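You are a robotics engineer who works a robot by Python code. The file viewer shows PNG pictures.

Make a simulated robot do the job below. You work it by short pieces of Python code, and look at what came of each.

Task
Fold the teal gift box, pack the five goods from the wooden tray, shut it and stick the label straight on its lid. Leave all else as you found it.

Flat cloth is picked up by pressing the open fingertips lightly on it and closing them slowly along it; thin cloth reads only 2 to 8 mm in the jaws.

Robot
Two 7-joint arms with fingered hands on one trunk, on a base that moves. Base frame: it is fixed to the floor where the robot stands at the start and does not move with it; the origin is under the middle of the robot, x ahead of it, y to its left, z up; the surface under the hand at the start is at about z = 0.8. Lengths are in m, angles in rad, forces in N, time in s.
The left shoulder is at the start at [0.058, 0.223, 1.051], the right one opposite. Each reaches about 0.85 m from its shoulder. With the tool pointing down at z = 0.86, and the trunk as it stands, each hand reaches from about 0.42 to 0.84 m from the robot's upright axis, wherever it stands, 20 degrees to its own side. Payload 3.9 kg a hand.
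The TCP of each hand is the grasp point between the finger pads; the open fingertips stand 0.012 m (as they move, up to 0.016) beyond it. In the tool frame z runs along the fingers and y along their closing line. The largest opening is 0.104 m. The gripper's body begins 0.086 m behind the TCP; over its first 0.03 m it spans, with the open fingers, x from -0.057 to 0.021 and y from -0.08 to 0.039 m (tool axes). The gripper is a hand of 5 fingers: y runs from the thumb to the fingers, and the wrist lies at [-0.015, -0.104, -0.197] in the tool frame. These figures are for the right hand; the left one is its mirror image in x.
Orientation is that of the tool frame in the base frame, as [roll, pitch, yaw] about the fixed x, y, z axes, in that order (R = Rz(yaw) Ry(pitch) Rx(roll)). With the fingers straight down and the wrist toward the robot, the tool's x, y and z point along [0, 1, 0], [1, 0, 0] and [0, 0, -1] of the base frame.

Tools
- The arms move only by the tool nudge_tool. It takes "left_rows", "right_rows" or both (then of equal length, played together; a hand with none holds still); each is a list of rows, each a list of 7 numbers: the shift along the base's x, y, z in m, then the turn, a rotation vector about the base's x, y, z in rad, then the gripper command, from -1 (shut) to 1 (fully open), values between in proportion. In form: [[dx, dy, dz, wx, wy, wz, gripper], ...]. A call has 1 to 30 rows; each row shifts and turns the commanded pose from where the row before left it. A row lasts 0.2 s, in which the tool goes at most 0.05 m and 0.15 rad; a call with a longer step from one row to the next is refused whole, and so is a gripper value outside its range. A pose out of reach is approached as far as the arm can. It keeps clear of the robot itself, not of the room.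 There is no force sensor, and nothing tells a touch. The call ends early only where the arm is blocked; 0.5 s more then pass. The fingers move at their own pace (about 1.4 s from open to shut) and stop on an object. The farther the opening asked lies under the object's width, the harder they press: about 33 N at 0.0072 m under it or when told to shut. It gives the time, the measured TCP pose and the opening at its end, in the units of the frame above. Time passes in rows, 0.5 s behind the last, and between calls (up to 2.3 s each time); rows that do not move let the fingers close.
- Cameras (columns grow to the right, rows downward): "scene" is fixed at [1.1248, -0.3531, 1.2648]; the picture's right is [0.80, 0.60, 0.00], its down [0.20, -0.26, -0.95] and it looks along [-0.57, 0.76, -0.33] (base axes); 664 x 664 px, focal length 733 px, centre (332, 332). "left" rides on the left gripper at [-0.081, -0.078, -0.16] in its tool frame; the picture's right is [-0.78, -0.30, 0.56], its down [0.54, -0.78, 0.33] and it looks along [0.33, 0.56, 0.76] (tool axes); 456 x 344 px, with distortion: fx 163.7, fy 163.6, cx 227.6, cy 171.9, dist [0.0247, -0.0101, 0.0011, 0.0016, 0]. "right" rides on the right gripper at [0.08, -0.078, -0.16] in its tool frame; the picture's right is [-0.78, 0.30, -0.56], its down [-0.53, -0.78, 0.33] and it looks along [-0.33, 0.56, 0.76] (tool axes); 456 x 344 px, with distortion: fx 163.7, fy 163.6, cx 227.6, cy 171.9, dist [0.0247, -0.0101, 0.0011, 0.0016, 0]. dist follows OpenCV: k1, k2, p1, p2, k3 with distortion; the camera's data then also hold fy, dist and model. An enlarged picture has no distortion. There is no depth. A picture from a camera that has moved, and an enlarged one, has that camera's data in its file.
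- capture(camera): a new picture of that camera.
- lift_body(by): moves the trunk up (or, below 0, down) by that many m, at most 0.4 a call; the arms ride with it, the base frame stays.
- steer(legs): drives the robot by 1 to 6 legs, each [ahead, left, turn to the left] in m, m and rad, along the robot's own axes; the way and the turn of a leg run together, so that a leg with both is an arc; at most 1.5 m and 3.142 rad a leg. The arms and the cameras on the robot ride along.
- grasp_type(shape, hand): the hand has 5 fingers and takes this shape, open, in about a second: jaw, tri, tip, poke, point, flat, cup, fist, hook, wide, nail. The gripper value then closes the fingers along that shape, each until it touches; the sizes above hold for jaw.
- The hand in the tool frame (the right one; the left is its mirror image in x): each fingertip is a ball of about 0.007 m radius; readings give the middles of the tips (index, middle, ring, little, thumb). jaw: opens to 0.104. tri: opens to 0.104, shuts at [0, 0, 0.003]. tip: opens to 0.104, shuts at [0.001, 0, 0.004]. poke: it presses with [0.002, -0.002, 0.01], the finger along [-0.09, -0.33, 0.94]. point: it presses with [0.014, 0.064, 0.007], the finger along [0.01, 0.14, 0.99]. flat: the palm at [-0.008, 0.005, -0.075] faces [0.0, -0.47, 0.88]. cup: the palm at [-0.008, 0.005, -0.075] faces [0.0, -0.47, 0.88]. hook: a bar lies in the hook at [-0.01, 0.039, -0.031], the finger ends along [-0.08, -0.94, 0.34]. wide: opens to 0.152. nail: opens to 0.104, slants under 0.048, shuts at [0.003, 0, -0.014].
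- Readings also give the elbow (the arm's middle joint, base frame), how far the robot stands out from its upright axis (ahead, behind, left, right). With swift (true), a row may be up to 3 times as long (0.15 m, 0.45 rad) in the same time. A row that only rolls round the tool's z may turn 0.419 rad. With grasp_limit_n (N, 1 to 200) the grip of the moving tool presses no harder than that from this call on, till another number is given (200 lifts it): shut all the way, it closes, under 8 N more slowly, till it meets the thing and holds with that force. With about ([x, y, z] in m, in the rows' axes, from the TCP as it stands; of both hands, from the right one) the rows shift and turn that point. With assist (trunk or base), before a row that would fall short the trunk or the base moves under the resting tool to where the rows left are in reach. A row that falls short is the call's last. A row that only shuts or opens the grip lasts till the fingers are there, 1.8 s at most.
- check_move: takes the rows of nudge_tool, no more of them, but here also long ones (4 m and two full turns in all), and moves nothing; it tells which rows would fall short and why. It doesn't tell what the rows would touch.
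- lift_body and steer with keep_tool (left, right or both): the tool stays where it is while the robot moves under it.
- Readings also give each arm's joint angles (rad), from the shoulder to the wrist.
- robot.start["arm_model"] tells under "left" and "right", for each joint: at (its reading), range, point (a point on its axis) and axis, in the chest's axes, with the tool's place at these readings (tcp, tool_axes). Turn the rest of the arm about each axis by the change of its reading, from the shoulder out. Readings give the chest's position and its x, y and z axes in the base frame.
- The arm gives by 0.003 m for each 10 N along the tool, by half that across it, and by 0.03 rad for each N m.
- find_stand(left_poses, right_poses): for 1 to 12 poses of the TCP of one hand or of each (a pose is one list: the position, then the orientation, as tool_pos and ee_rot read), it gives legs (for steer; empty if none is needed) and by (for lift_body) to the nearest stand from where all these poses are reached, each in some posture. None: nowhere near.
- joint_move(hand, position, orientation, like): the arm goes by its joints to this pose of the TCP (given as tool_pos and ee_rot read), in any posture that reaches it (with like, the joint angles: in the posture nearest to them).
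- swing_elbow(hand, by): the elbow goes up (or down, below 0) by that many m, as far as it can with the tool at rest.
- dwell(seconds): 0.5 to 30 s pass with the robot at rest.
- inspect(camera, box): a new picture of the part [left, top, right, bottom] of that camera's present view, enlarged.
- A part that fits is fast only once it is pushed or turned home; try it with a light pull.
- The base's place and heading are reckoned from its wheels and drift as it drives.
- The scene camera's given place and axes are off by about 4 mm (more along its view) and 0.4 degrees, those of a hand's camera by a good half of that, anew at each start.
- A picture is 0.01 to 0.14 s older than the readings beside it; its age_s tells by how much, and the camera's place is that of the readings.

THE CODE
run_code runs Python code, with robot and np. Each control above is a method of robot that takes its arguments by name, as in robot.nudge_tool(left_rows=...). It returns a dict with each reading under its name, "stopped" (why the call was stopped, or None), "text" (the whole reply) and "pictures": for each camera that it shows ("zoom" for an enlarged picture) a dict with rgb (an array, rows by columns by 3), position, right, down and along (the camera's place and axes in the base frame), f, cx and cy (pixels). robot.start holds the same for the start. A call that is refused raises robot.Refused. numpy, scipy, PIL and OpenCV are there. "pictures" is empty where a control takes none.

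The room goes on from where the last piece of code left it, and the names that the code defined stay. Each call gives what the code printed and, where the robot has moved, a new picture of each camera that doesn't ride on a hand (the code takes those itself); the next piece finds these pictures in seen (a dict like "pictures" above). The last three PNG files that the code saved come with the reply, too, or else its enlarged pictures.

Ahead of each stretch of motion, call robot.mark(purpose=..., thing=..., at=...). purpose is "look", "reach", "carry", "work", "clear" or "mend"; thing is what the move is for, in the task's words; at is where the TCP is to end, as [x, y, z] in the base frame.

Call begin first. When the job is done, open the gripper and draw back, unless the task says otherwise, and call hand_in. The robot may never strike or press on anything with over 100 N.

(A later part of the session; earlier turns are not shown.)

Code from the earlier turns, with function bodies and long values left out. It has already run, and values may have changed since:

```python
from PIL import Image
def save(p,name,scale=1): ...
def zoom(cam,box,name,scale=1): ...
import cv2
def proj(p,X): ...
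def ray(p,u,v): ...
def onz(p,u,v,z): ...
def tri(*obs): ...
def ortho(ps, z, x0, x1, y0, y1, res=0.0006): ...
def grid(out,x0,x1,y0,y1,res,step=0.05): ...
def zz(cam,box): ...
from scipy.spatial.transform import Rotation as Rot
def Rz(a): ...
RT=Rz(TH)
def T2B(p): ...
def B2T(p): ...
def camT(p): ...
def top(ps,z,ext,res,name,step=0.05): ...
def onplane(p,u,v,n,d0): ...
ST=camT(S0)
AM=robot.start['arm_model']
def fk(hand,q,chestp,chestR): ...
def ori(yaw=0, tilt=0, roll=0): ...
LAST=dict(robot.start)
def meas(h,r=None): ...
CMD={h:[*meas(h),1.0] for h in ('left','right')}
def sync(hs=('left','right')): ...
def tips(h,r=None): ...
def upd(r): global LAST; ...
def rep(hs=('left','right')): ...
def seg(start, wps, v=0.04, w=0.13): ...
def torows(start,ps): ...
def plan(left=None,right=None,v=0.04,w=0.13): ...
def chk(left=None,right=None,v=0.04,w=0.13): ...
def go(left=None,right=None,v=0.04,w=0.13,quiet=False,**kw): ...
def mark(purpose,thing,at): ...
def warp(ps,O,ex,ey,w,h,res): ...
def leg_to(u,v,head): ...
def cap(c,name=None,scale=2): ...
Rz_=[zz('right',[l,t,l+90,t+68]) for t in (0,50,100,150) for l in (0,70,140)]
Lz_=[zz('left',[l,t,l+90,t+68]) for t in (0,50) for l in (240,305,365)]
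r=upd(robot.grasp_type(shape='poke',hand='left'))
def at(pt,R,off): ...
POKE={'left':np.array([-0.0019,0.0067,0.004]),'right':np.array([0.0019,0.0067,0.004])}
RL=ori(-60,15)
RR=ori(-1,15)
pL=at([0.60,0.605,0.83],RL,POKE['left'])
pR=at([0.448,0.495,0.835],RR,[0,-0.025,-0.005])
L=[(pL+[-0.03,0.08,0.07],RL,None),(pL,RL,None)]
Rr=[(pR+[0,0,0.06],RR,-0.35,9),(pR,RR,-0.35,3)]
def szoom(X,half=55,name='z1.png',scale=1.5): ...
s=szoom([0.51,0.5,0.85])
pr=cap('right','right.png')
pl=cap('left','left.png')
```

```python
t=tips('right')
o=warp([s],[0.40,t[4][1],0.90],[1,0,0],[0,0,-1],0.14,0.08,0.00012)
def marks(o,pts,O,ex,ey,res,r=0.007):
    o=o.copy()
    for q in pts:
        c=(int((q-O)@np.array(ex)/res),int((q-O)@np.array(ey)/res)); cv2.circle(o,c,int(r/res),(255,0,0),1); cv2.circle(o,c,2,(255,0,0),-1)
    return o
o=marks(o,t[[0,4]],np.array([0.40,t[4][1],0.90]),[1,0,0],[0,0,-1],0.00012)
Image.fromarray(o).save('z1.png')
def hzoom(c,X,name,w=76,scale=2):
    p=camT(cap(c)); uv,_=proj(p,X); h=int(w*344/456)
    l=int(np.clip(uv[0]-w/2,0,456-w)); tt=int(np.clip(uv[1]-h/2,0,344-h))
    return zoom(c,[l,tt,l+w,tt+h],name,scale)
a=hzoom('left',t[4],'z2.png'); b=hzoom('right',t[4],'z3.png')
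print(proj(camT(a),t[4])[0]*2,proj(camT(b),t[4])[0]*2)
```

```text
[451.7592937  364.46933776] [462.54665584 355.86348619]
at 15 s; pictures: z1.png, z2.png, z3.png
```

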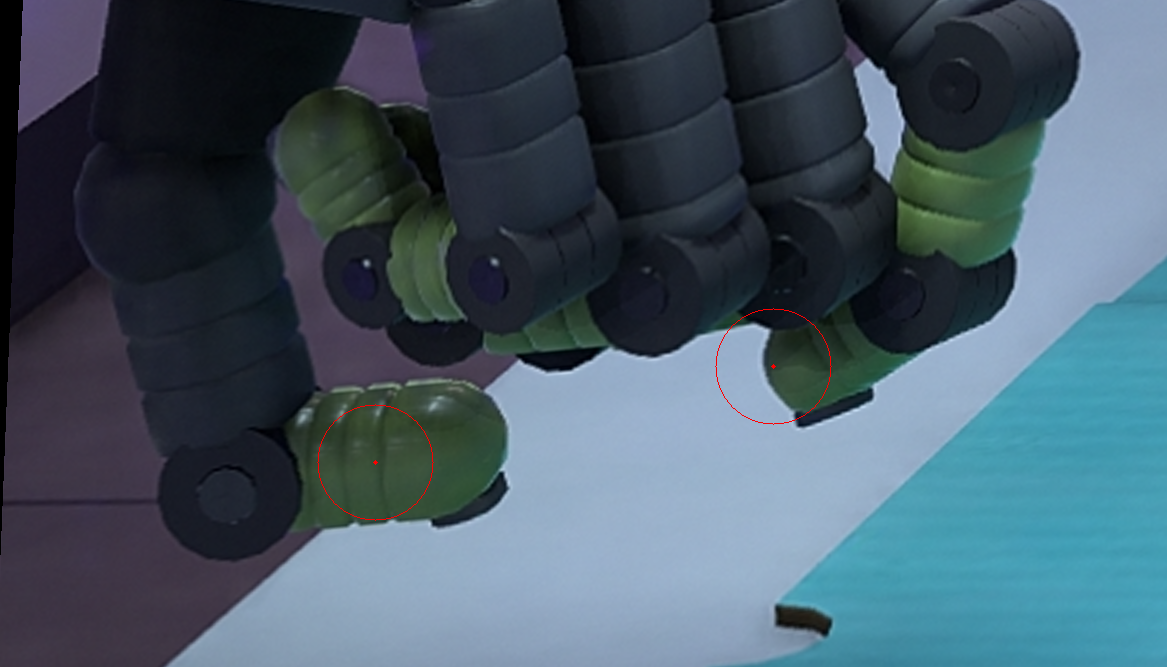

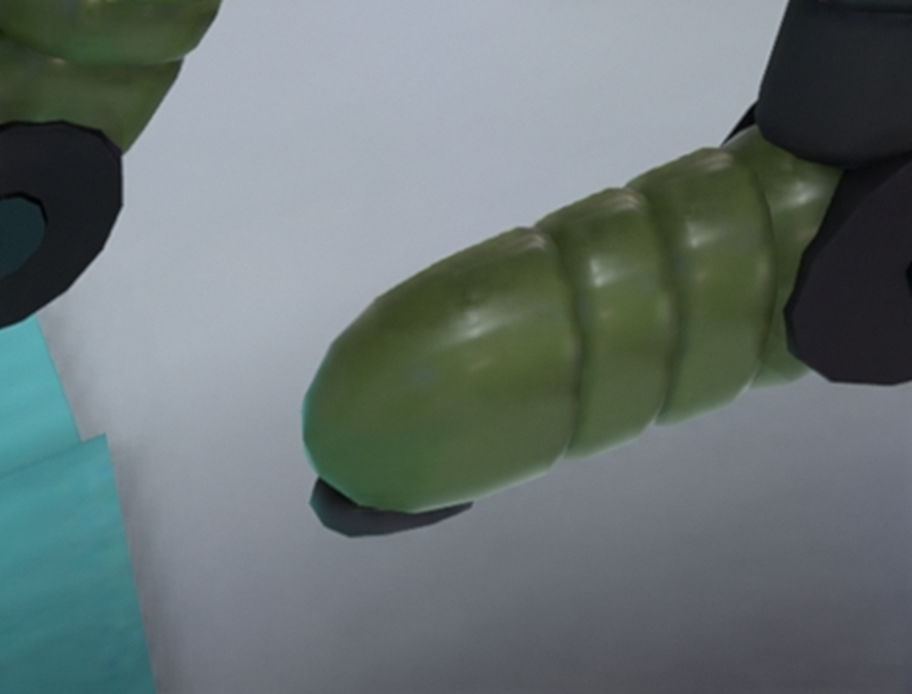

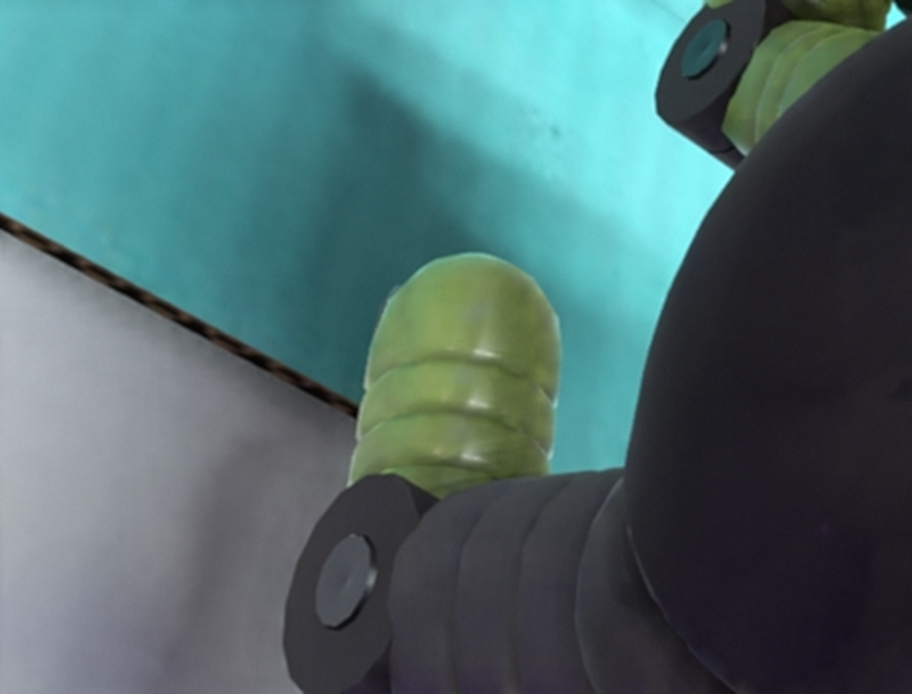

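```python
a=hzoom('left',[0.465,0.547,0.803],'z1.png'); b=hzoom('right',[0.465,0.547,0.803],'z2.png')
for z in (0.803,):
    top([a],z,(0.44,0.50,0.51,0.58),0.0001,'z1.png',0.01); top([b],z,(0.44,0.50,0.51,0.58),0.0001,'z2.png',0.01)
print(camT(a)['position'],camT(b)['position'])
```

```text
[0.47165081 0.67541865 0.9645    ] [0.35851255 0.57421062 0.9715    ]
at 15 s; pictures: z1.png, z2.png
```

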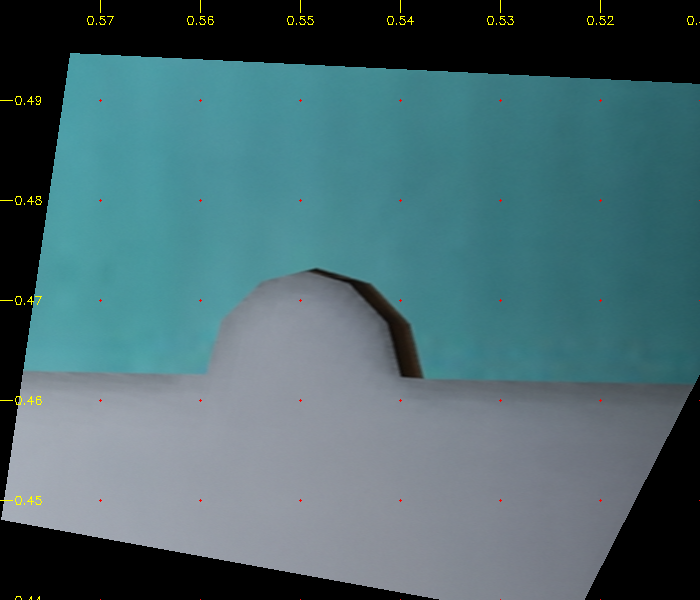

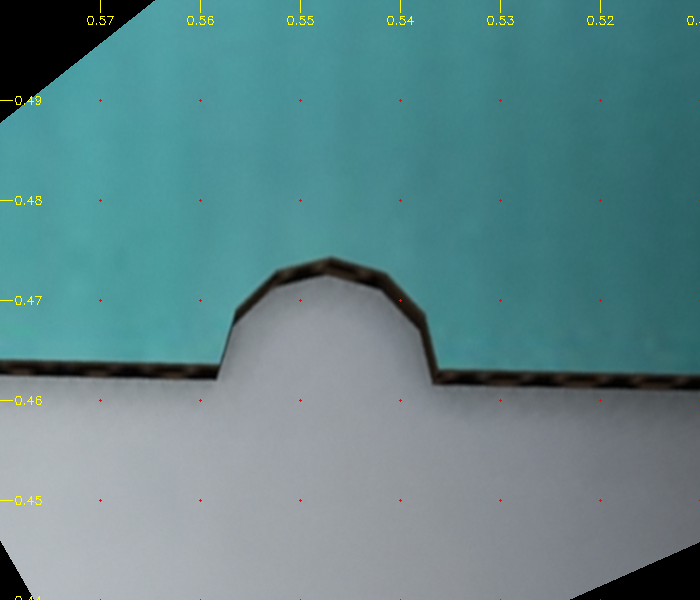

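```python
TH_N=np.array([0.0021,-0.0252,-0.0153])
RR=ori(-1,4)
pR=at([0.447,0.495,0.809],RR,TH_N)
pL=CMD['left'][0]+[0,0,-0.0205]
mark('reach','front wall of the gift box',pR)
go(left=[(pL+[0,0,0.006],None,None,3),(pL,None,None,3)],right=[(pR+[0,0,0.008],RR,None,3),(pR,RR,None,3)])
def tp():
    for h in ('left','right'): print(h,'idx',LAST[h+'_fingertips'][0],'thumb',LAST[h+'_fingertips'][4],'| world',tips(h)[0].round(4),tips(h)[4].round(4))
tp()
s=szoom([0.47,0.5,0.82]); a=hzoom('left',tips('right')[4]+[0.01,0,0],'z2.png')
```

```text
t 16.8 stopped: None
left pos [0.5971 0.6108 0.8123] err mm [-0.8 -1.6  0.7] rot err [-0.006 -0.002 -0.002] w 0.0 elbow [0.35 0.95 1.11] q [-1.17  2.52  0.98  1.63  2.28 -0.24 -0.6 ]
right pos [0.4756 0.4927 0.7943] err mm [ 2.4  0.3 -1.2] rot err [-0.    -0.001 -0.   ] w 0.0339 elbow [0.37 0.18 1.03] q [ 1.67  0.53 -1.75  2.2  -2.45  1.56 -1.38]
left idx [-0.0016, -0.0002, 0.0022] thumb [-0.0058, -0.003, -0.0407] | world [0.5959 0.6097 0.8101] [0.5853 0.6198 0.8508]
right idx [0.0021, 0.024, -0.0142] thumb [0.0021, -0.0252, -0.0153] | world [0.4986 0.4944 0.8102] [0.4494 0.4953 0.8078]
at 17 s; pictures: scene, z1.png, z2.png
```

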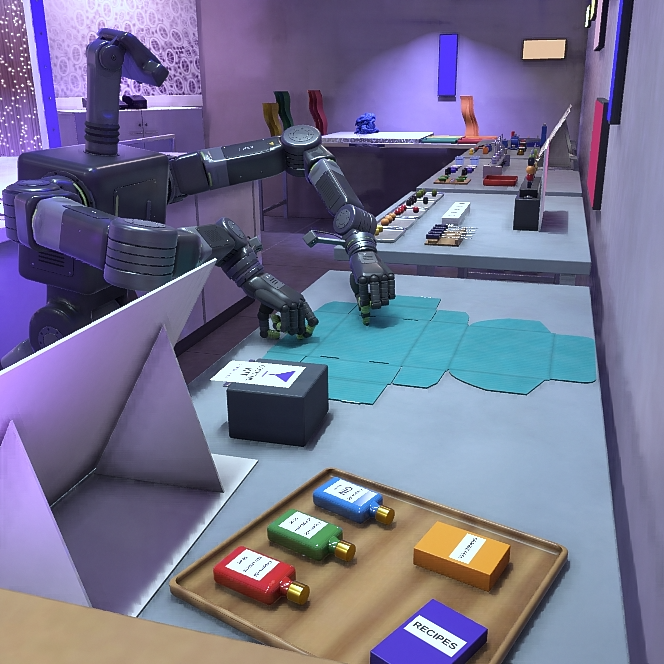

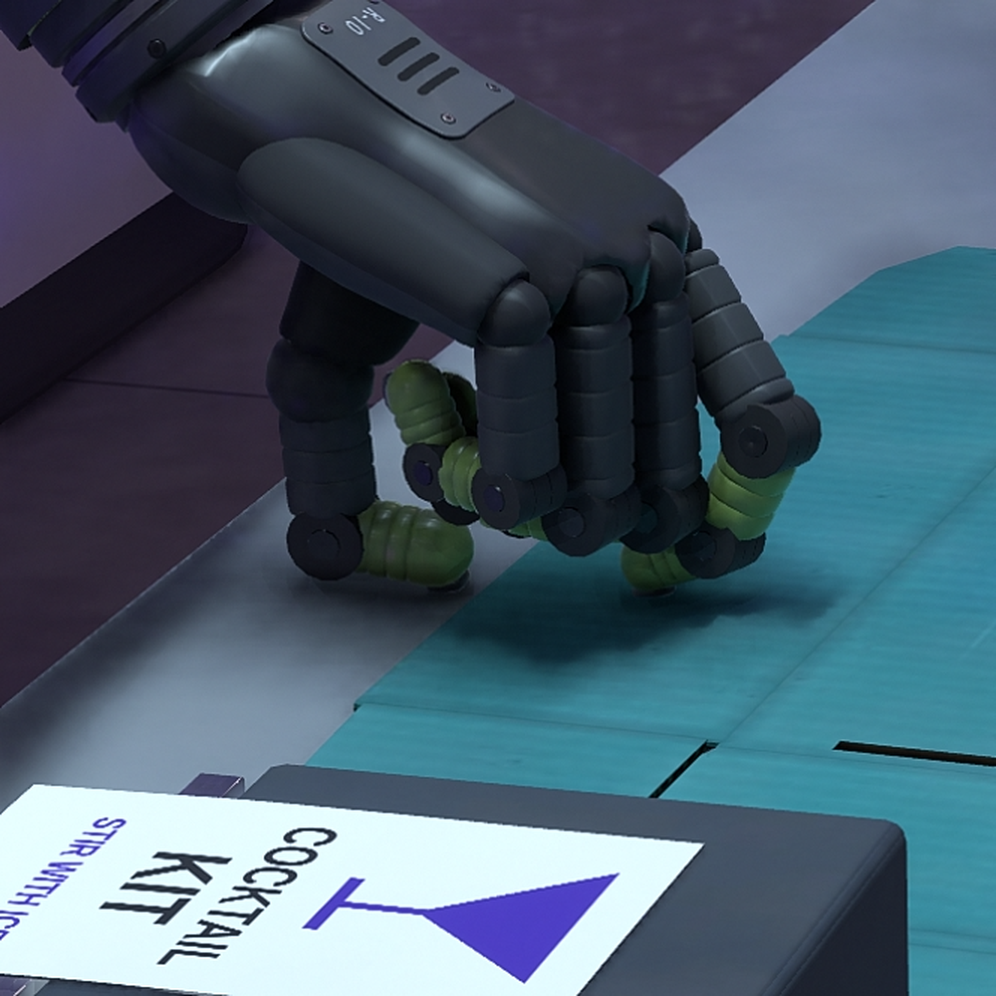

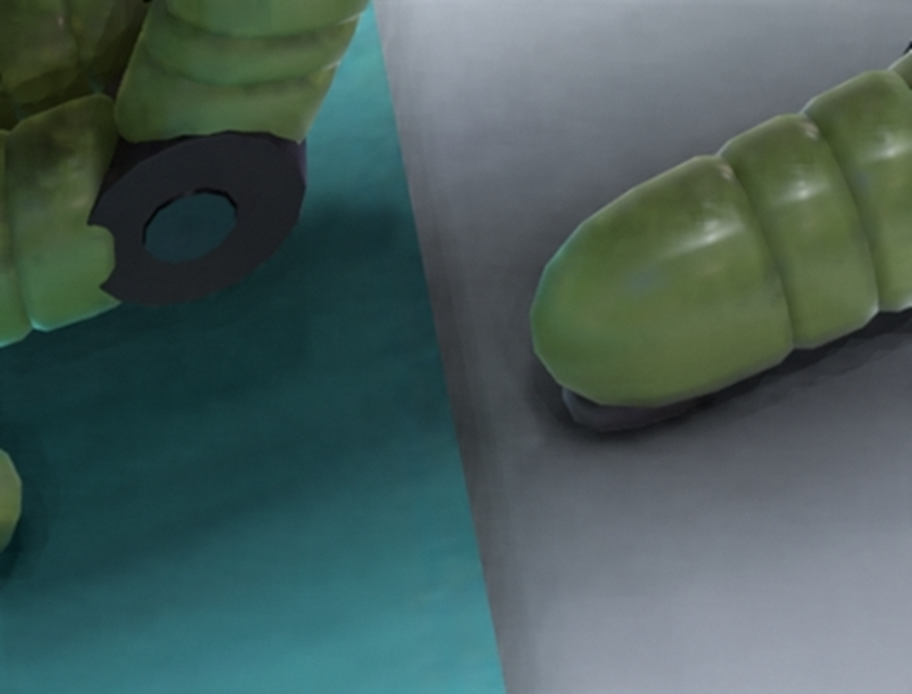

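```python
POKE={'left':np.array([-0.0016,-0.0002,0.0022]),'right':np.array([0.0016,-0.0002,0.0022])}
RR=ori(-1,6.5)
mark('work','front wall of the gift box',at([0.457,0.495,0.808],RR,TH_N))
go(left=[(CMD['left'][0]+[0,0,-0.0015],None,None,2)],right=[(at([0.448,0.495,0.8078],RR,TH_N),RR,None,2),(at([0.457,0.495,0.8078],RR,TH_N),RR,None,4)])
tp()
s=szoom([0.47,0.5,0.82]); a=hzoom('left',tips('right')[4]+[0.01,0,0],'z2.png')
```

```text
t 18.5 stopped: None
left pos [0.5977 0.6108 0.8123] err mm [-0.2 -1.6  2.2] rot err [-0.006 -0.003 -0.002] w 0.0 elbow [0.35 0.95 1.11] q [-1.17  2.52  0.98  1.62  2.28 -0.24 -0.6 ]
right pos [0.4827 0.4941 0.7957] err mm [-1.   1.7  0.2] rot err [ 0.     0.004 -0.002] w 0.0343 elbow [0.37 0.19 1.03] q [ 1.67  0.52 -1.76  2.18 -2.5   1.55 -1.38]
left idx [-0.002, 0.0025, 0.0047] thumb [-0.0058, -0.003, -0.0407] | world [0.5977 0.6067 0.8084] [0.5858 0.6198 0.8508]
right idx [0.0021, 0.024, -0.0142] thumb [0.0018, -0.0258, -0.015] | world [0.505  0.4958 0.8124] [0.4555 0.4964 0.8078]
at 19 s; pictures: scene, z1.png, z2.png
```

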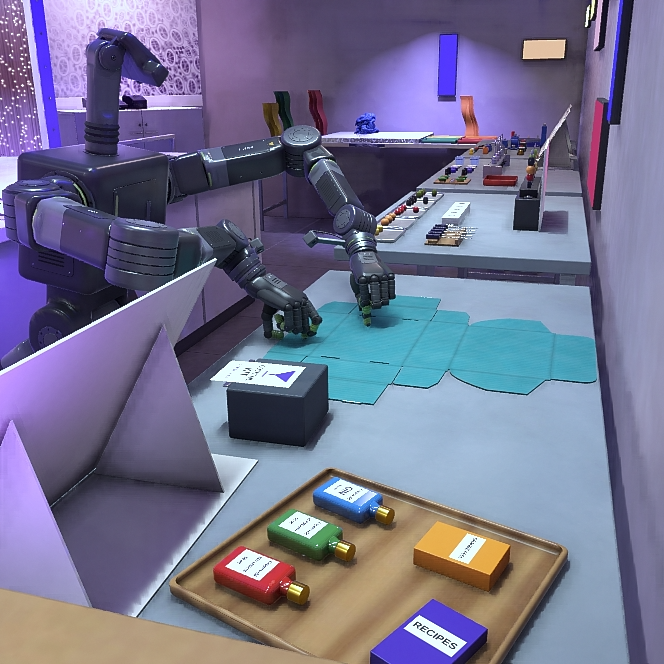

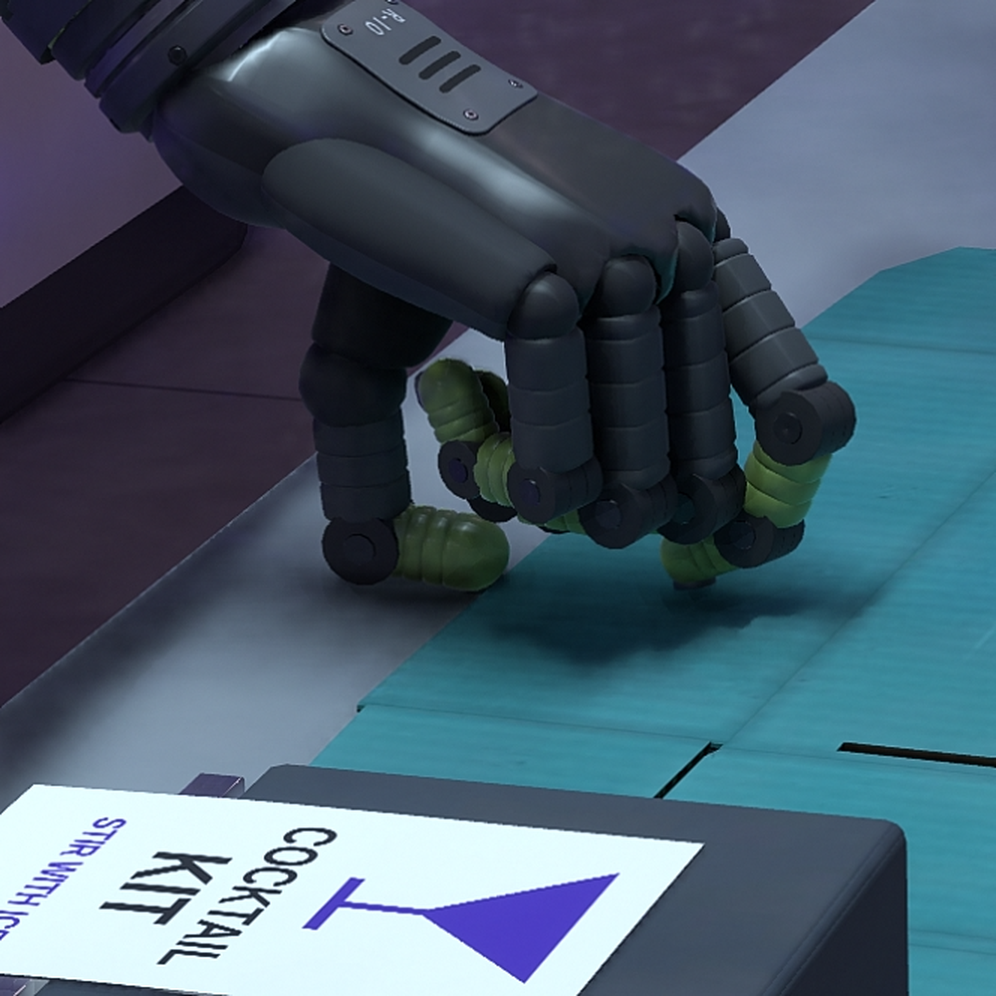

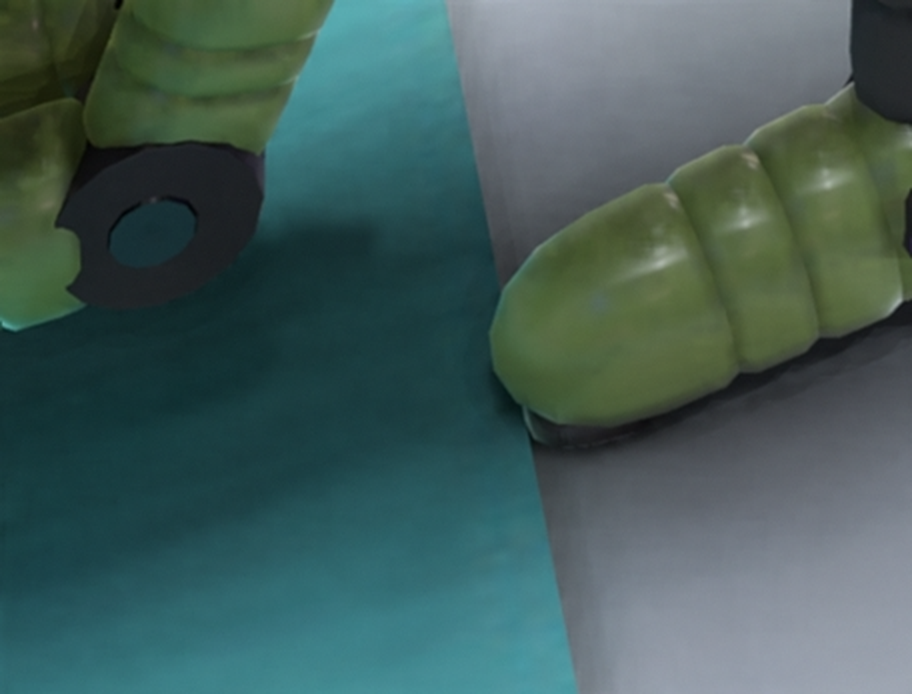

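```python
def arcF(deg,r): 
    a=np.radians(deg); return np.array([0.5385-r*np.cos(a)-0.0045,0.495,0.802+r*np.sin(a)+0.006])
go(right=[(at(arcF(d,0.076),RR,TH_N),RR,None,1) for d in (2,4,7,11,15,20)])
tp()
s=szoom([0.47,0.5,0.82]); a=hzoom('left',tips('right')[4]+[0.01,0,0],'z2.png')
```

```text
t 20.2 stopped: None
right pos [0.4902 0.4908 0.8216] err mm [ 0.9 -1.6 -0. ] rot err [ 0.     0.002 -0.001] w 0.0346 elbow [0.37 0.18 1.04] q [ 1.72  0.54 -1.72  2.19 -2.43  1.56 -1.41]
left idx [-0.0036, -0.0073, 0.0007] thumb [-0.0058, -0.003, -0.0407] | world [0.5917 0.6165 0.8096] [0.5864 0.6213 0.8507]
right idx [0.0021, 0.024, -0.0142] thumb [0.0016, -0.0252, -0.0163] | world [0.5125 0.4925 0.8384] [0.4634 0.4929 0.835 ]
at 20 s; pictures: scene, z1.png, z2.png
```

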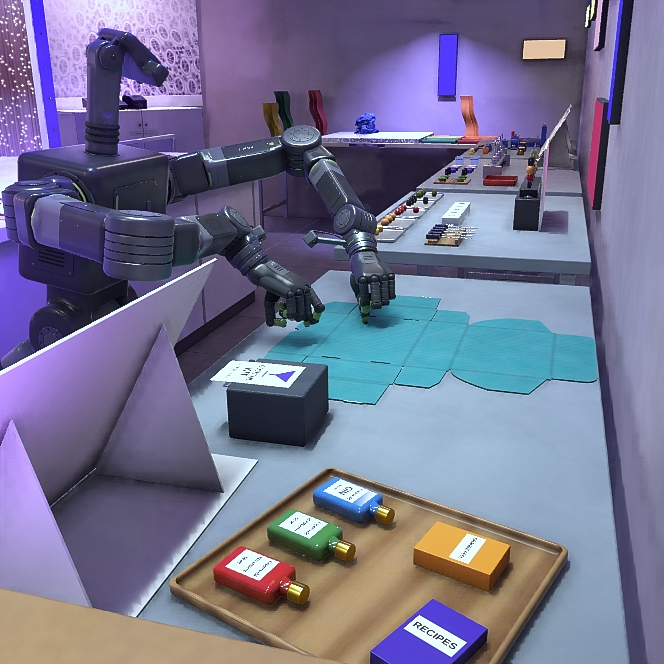

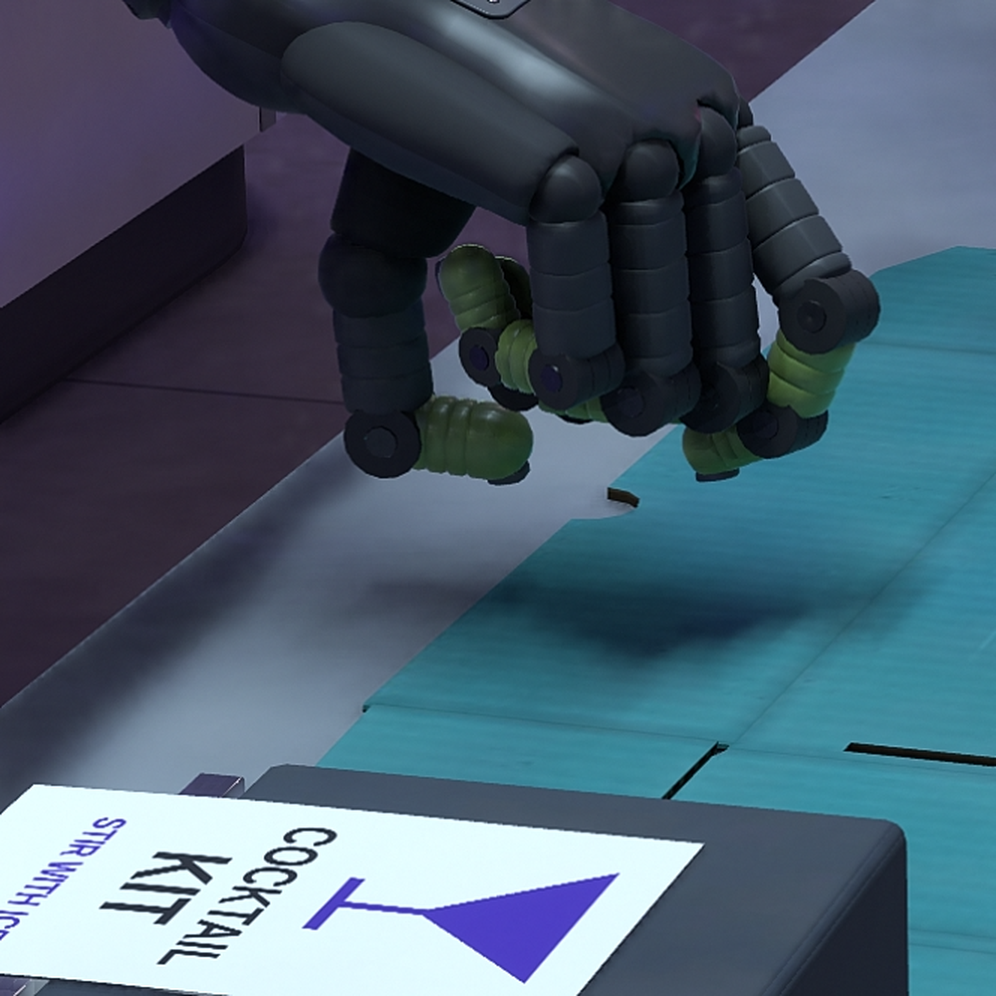

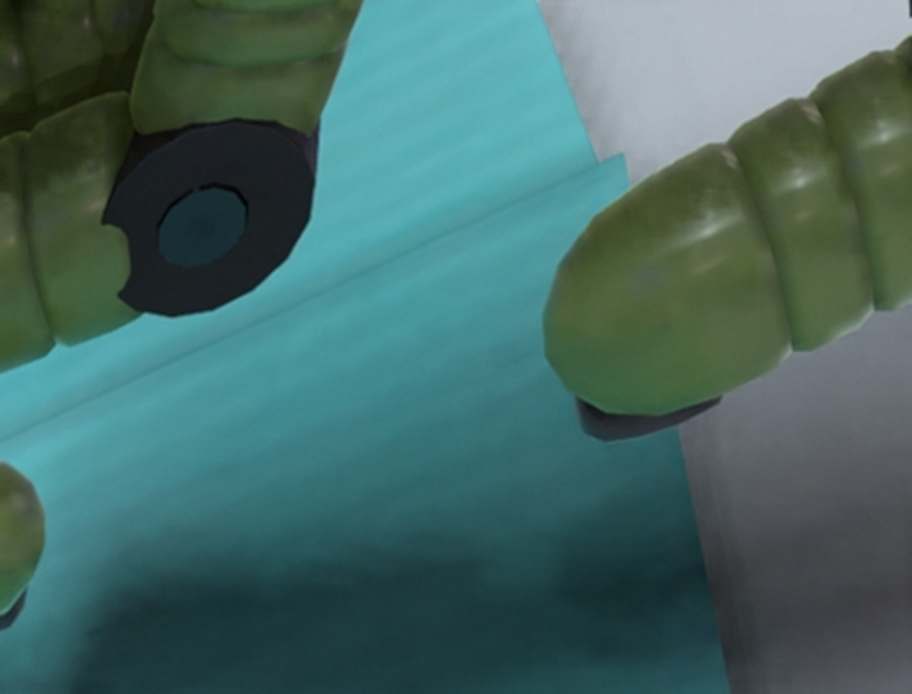

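```python
for i in range(3):
    r=robot.capture(camera='left'); print({k:r[k] for k in r if 'left_' in k})
s=szoom([0.6,0.61,0.84]); a=hzoom('right',tips('left')[0]+[0,0,0.02],'z2.png',90)
```

```text
{}
{}
{}
at 20 s; pictures: z1.png, z2.png
```

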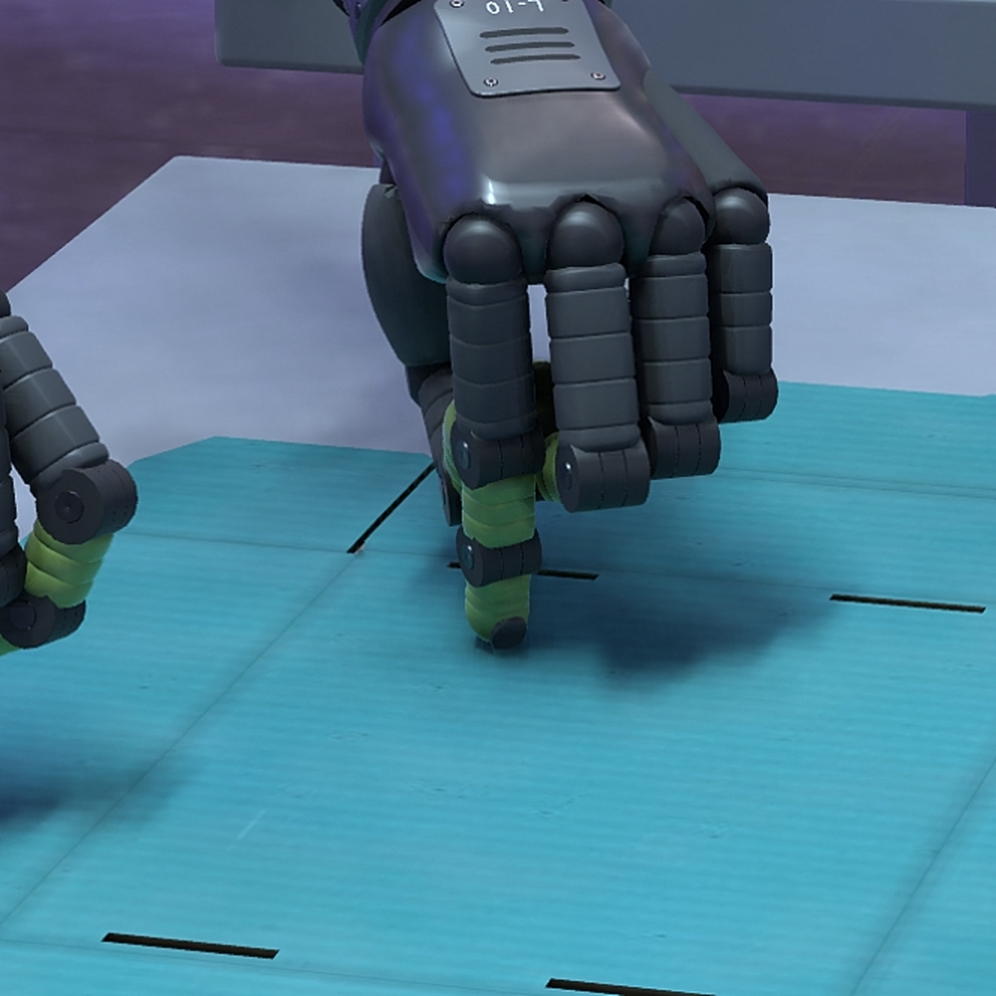

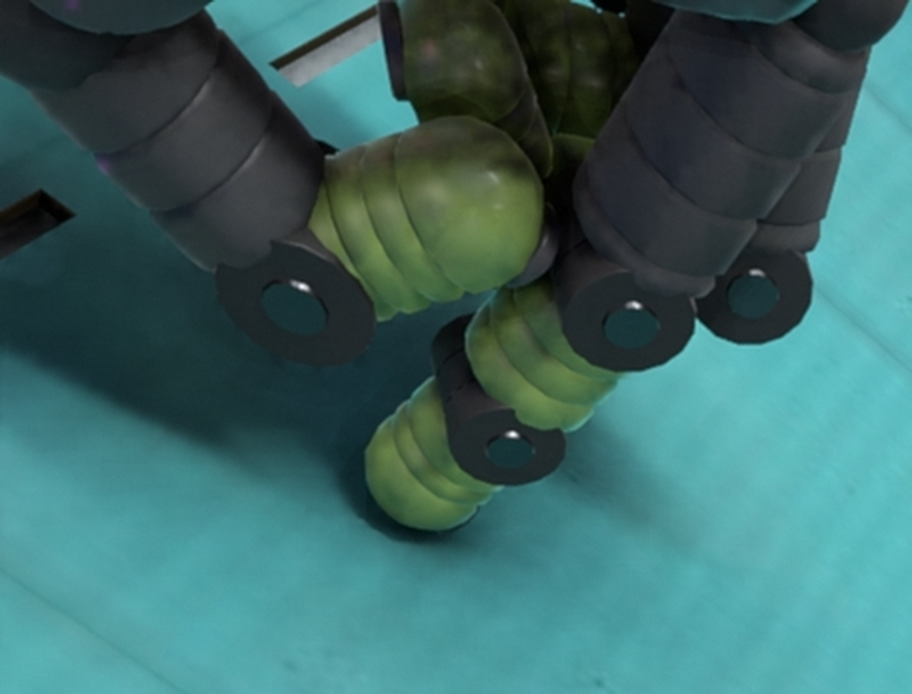

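```python
RL=ori(-70,0)
pL=np.array([0.637,0.603,0.8105])
mark('reach','teal gift box',pL)
go(left=[(pL+[0,0,0.03],RL,None)],quiet=True)
r=upd(robot.grasp_type(shape='jaw',hand='left'))
go(left=[(pL+[0,0,0.007],RL,1,2),(pL,RL,1,3)])
tp(); print(tips('left').round(4))
s=szoom([0.6,0.61,0.84])
```

```text
t 22.6 stopped: None
left pos [0.6071 0.6102 0.8209] err mm [-29.9   7.2  10.4] rot err [-0.175 -0.086  0.138] w 0.0985 elbow [0.35 0.94 1.11] q [-1.15  2.57  1.    1.54  2.29 -0.36 -0.6 ]
left idx [-0.0063, 0.0579, 0.003] thumb [0.0001, -0.0638, 0.0006] | world [0.6284 0.5565 0.8291] [0.578  0.6654 0.808 ]
right idx [0.0021, 0.024, -0.0142] thumb [0.0016, -0.0252, -0.0163] | world [0.5119 0.4945 0.8383] [0.4627 0.4949 0.8349]
[[0.6284 0.5565 0.8291]
 [0.6444 0.5638 0.8286]
 [0.6593 0.5714 0.8316]
 [0.6692 0.5834 0.851 ]
 [0.578  0.6654 0.808 ]]
at 23 s; pictures: scene, z1.png
```

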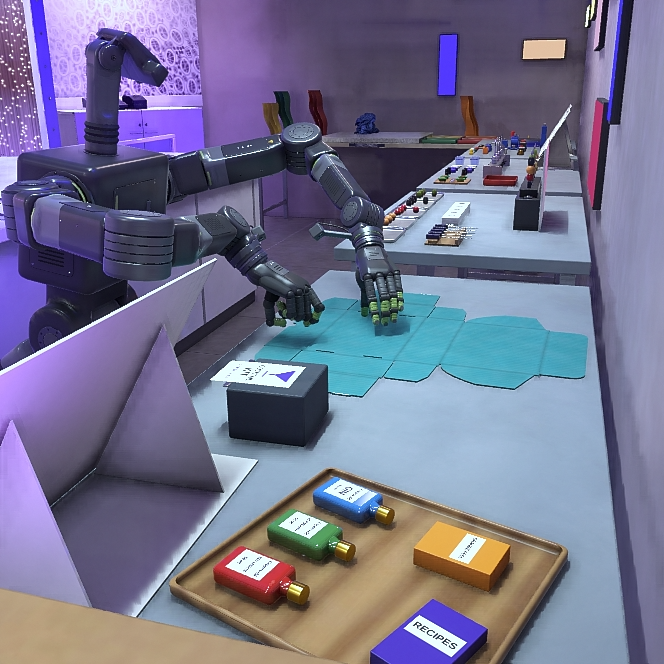

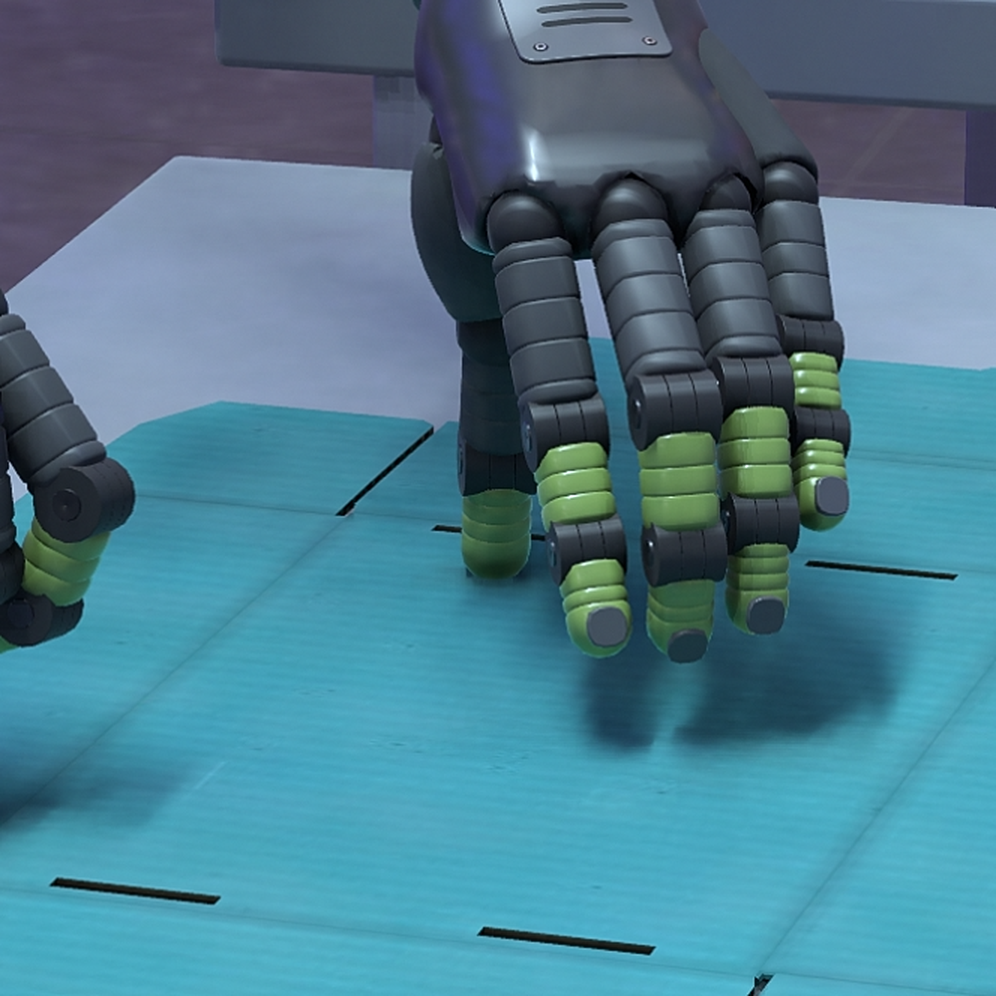

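```python
print(LAST['text'])
from scipy.optimize import least_squares
def chest(r=None):
    r=r or LAST; return B2T(r['chest position']), RT.T@np.array(r['chest axes']).T
def fkT(h,q,ch=None):
    cp,cR=ch or chest(); return fk(h,q,cp,cR)
LIM=np.array(AM['left']['range'])
def ik(h,p,R,q0,ch=None,reg=0.002):
    ch=ch or chest()
    def f(q):
        a,Ra,_=fkT(h,q,ch); return np.r_[a-p,0.2*Rot.from_matrix(Ra@R.T).as_rotvec(),reg*(q-q0)]
    s=least_squares(f,np.clip(q0,LIM[:,0]+0.031,LIM[:,1]-0.031),bounds=(LIM[:,0]+0.03,LIM[:,1]-0.03)); e=f(s.x)
    return s.x,np.linalg.norm(e[:6])
def iks(h,p,R,n=40,ch=None):
    rs=np.random.RandomState(0); out=[]
    for i in range(n):
        q,e=ik(h,p,R,rs.uniform(LIM[:,0],LIM[:,1]),ch,reg=1e-5)
        if e<0.001:
            m=np.min(np.minimum(q-LIM[:,0],LIM[:,1]-q)); out.append((m,q,fkT(h,q,ch)[2][3]))
    out.sort(key=lambda x:-x[0]); return out
for m,q,e in iks('left',pL+[0,0,0.05],RL)[:14]: print(round(m,2),q.round(2),e.round(2))
print(fkT('left',LAST['left_joint angles'])[0],meas('left')[0])
```

```text
time_s: 22.6
left_tool_pos: [0.3618, 0.781, 0.8209]
left_ee_rot: [2.947, -0.007, 0.837]
left_width: 0.0985
left_shape: jaw
left_fingertips: [[-0.0063, 0.0579, 0.003], [0.0113, 0.0588, 0.0038], [0.028, 0.0596, 0.001], [0.0425, 0.0575, -0.019], [0.0001, -0.0638, 0.0006]]
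left_joint angles: [-1.152, 2.566, 0.998, 1.545, 2.288, -0.363, -0.604]
left_elbow: [0.0122, 1.0021, 1.1115]
left hand out of reach, approached as far as the arm can: row 1 (row 1: joint 1, 2 at its end (1 is at the shoulder); short by 0.009 m and 0.0 rad)
right_tool_pos: [0.2915, 0.6305, 0.8215]
right_ee_rot: [3.03, 0.0, 1.901]
right_width: 0.0346
right_shape: nail
right_fingertips: [[0.0021, 0.024, -0.0142], [-0.0089, -0.0042, -0.0473], [-0.0248, -0.0069, -0.0548], [-0.0354, -0.0085, -0.0615], [0.0016, -0.0252, -0.0163]]
right_joint angles: [1.716, 0.534, -1.716, 2.187, -2.429, 1.56, -1.412]
right_elbow: [0.2841, 0.295, 1.0444]
left joints allow a turn about the tool's z of: [0.0, 0.0]
trunk travel left (down, up): [-0.175, 0.216]
robot x, y, heading: [-0.1703, 0.5253, 0.352]
stands out: [0.66, 0.423, 0.468, 0.438]
chest position: [-0.153, 0.5325, 1.0578]
chest axes: [[0.9269, 0.3367, -0.1655], [-0.3414, 0.9399, 0.0], [0.1556, 0.0565, 0.9862]]
0.85 [ 1.8   0.45 -1.67  1.2   1.99 -0.96 -0.59] [0.38 0.9  1.07]
0.76 [ 1.86  0.44 -1.78  1.2   2.1  -0.91 -0.62] [0.38 0.89 1.09]
0.7 [ 1.46  0.38 -1.03  1.2   1.48 -1.3  -0.53] [0.38 0.88 0.98]
0.7 [ 1.46  0.37 -1.02  1.2   1.47 -1.31 -0.53] [0.38 0.88 0.98]
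0.56 [ 1.96  0.41 -1.97  1.2  -0.86  0.83  2.44] [0.38 0.89 1.11]
0.55 [ 1.34  0.29 -0.76  1.2   1.27 -1.46 -0.56] [0.38 0.85 0.94]
0.49 [ 1.3   0.24 -0.66  1.2   1.18 -1.52 -0.58] [0.37 0.84 0.93]
0.47 [ 1.84  0.44 -1.75  1.2  -1.08  0.92  2.53] [0.38 0.9  1.08]
0.44 [ 1.27  0.2  -0.57  1.2   1.1  -1.57 -0.6 ] [0.37 0.83 0.92]
0.4 [ 1.4   0.34 -0.91  1.2  -1.75  1.37  2.61] [0.38 0.87 0.96]
0.39 [ 1.58  0.43 -1.27  1.2  -1.48  1.17  2.62] [0.38 0.89 1.01]
0.32 [ 1.21  0.08 -0.36  1.2   0.9  -1.69 -0.68] [0.37 0.79 0.9 ]
0.27 [ 2.12  0.32 -2.29  1.2  -0.44  0.71  2.23] [0.38 0.86 1.16]
0.12 [ 2.18  0.26 -2.45  1.2  -0.2   0.68  2.09] [0.37 0.84 1.18]
[0.60562385 0.60970727 0.82148152] [0.60709852 0.61015705 0.8209    ]
at 23 s; pictures: none, as the robot has not moved
```

```python
q0=np.array(LAST['left_joint angles'])
p0,R0_=meas('left')
qa,e=ik('left',p0+[-0.02,0.03,0.09],R0_,q0); print(qa.round(2),e)
tg=np.array([0.61,0.615,0.89])
qb,e=ik('left',tg,RL,np.array([1.8,0.45,-1.67,1.2,1.99,-0.96,-0.59])); print(qb.round(2),e)
for s_ in np.linspace(0,1,9):
    p,R,pts=fkT('left',qa+(qb-qa)*s_); print(p.round(2),pts[3].round(2),R[:,2].round(2))
top([cap('scene')],0.803,(0.35,1.07,0.2,0.95),0.0008,'o.png')
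```

```text
[-0.95  2.45  1.01  1.65  2.32 -0.52 -0.55] 5.535397602171494e-06
[ 1.87  0.54 -1.67  1.36  1.98 -0.97 -0.5 ] 9.036910198733136e-06
[0.59 0.64 0.91] [0.32 0.97 1.16] [ 0.1  -0.17 -0.98]
[0.62 0.84 0.96] [0.23 1.03 1.19] [ 0.22 -0.01 -0.98]
[0.58 0.99 0.98] [0.15 1.07 1.17] [ 0.25  0.   -0.97]
[0.54 1.06 0.93] [0.1 1.1 1.1] [ 0.24 -0.12 -0.96]
[0.54 1.03 0.86] [0.1  1.1  1.03] [ 0.21 -0.31 -0.93]
[0.57 0.93 0.82] [0.16 1.08 0.97] [ 0.12 -0.46 -0.88]
[0.6  0.8  0.83] [0.24 1.04 0.96] [-0.01 -0.49 -0.87]
[0.61 0.68 0.85] [0.32 0.99 1.  ] [-0.09 -0.32 -0.94]
[0.61 0.61 0.89] [0.37 0.92 1.09] [-0.  0. -1.]
at 23 s; pictures: o.png
```

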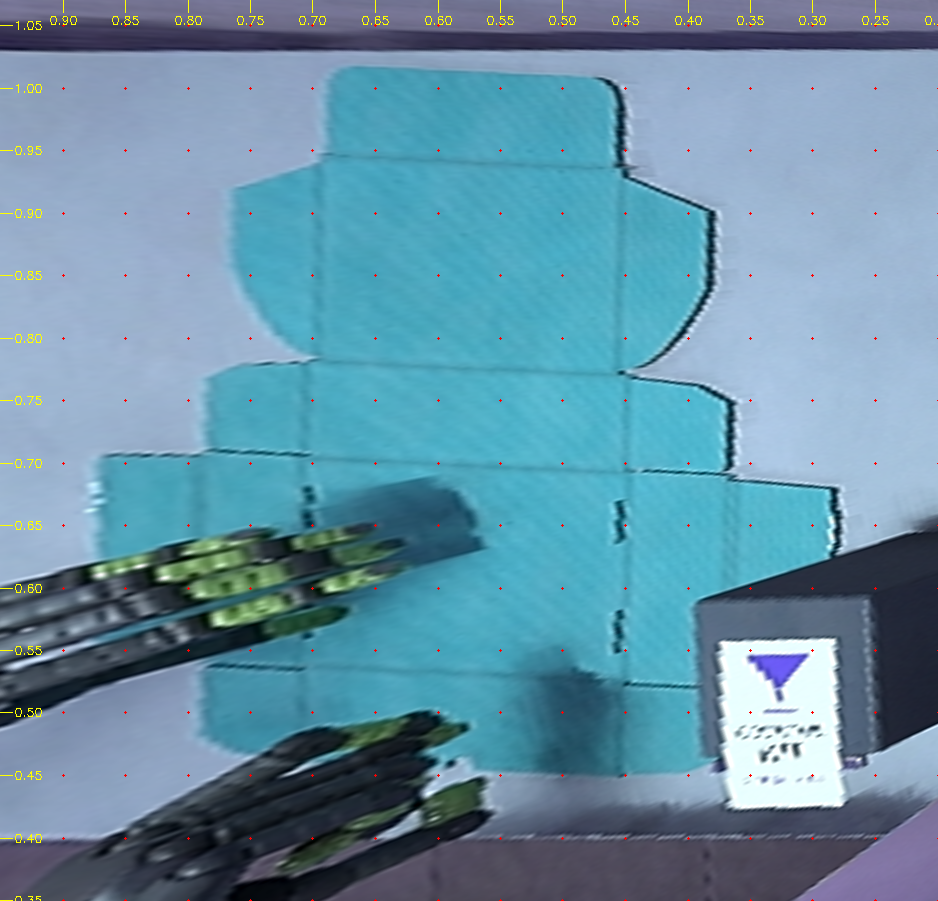

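```python
def short(r): return [l for l in r['text'].split('\n') if ('out of reach' in l or 'short' in l or 'blocked' in l or 'backed' in l)]
def chk(left=None,right=None,v=0.04,w=0.13,verbose=True):
    ps,n=plan(left,right,v,w)
    k=int(np.ceil(n/30))
    a={h+'_rows':torows(CMD[h],ps[h][::-1][::k][::-1]) for h in ps}
    r=robot.check_move(**a); ok=r['text'].startswith('every row is in reach')
    if verbose or not ok: print(n,'rows;',r['text'].split('\n')[0] if ok else r['text'][:1200])
    return ok
def go(left=None,right=None,v=0.04,w=0.13,quiet=False,force=False,**kw):
    if not force and not chk(left,right,v,w,False): raise RuntimeError('not in reach; nothing moved')
    ps,n=plan(left,right,v,w)
    for i in range(0,n,30):
        a={h+'_rows':torows(CMD[h],ps[h][i:i+30]) for h in ps}
        r=upd(robot.nudge_tool(**a,**kw))
        for h in ps: CMD[h]=list(ps[h][min(i+29,n-1)])
        if r['stopped'] or short(r):
            print('!!',r['stopped'],short(r)); rep(list(ps)); sync(list(ps)); raise RuntimeError('fell short')
    if not quiet: rep(list(ps))
    return r
sync(['left'])
p0=CMD['left'][0].copy()
mark('mend','teal gift box',[0.61,0.62,0.92])
go(left=[(p0+[-0.003,0.004,0.03],None,1),(p0+[-0.03,0.07,0.12],None,1)])
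def jmove(h,p,R,like=None):
    kw={} if like is None else {'like':[float(x) for x in like]}
    r=upd(robot.joint_move(hand=h,position=[float(x) for x in T2B(p)],orientation=[float(x) for x in Rot.from_matrix(RT@R).as_euler('xyz')],**kw))
    CMD[h][0]=np.array(p,float); CMD[h][1]=R; rep([h]); print(short(r)); return r
tg=np.array([0.61,0.66,0.92])
qb,e=ik('left',tg,RL,qb)
try: jmove('left',tg,RL,qb)
except robot.Refused as ex: print('refused',ex)
```

```text
t 24.5 stopped: None
left pos [0.5739 0.6828 0.938 ] err mm [-3.2  2.6 -2.9] rot err [-0.011 -0.    -0.   ] w 0.0986 elbow [0.29 1.   1.16] q [-0.89  2.31  1.02  1.7   2.34 -0.61 -0.6 ]
t 30.1 stopped: None
left pos [0.6089 0.661  0.919 ] err mm [-1.1  1.  -1. ] rot err [0.001 0.005 0.001] w 0.0986 elbow [0.35 0.95 1.08] q [ 1.84  0.63 -1.53  1.38  1.94 -1.12 -0.53]
[]
at 30 s; pictures: scene
```

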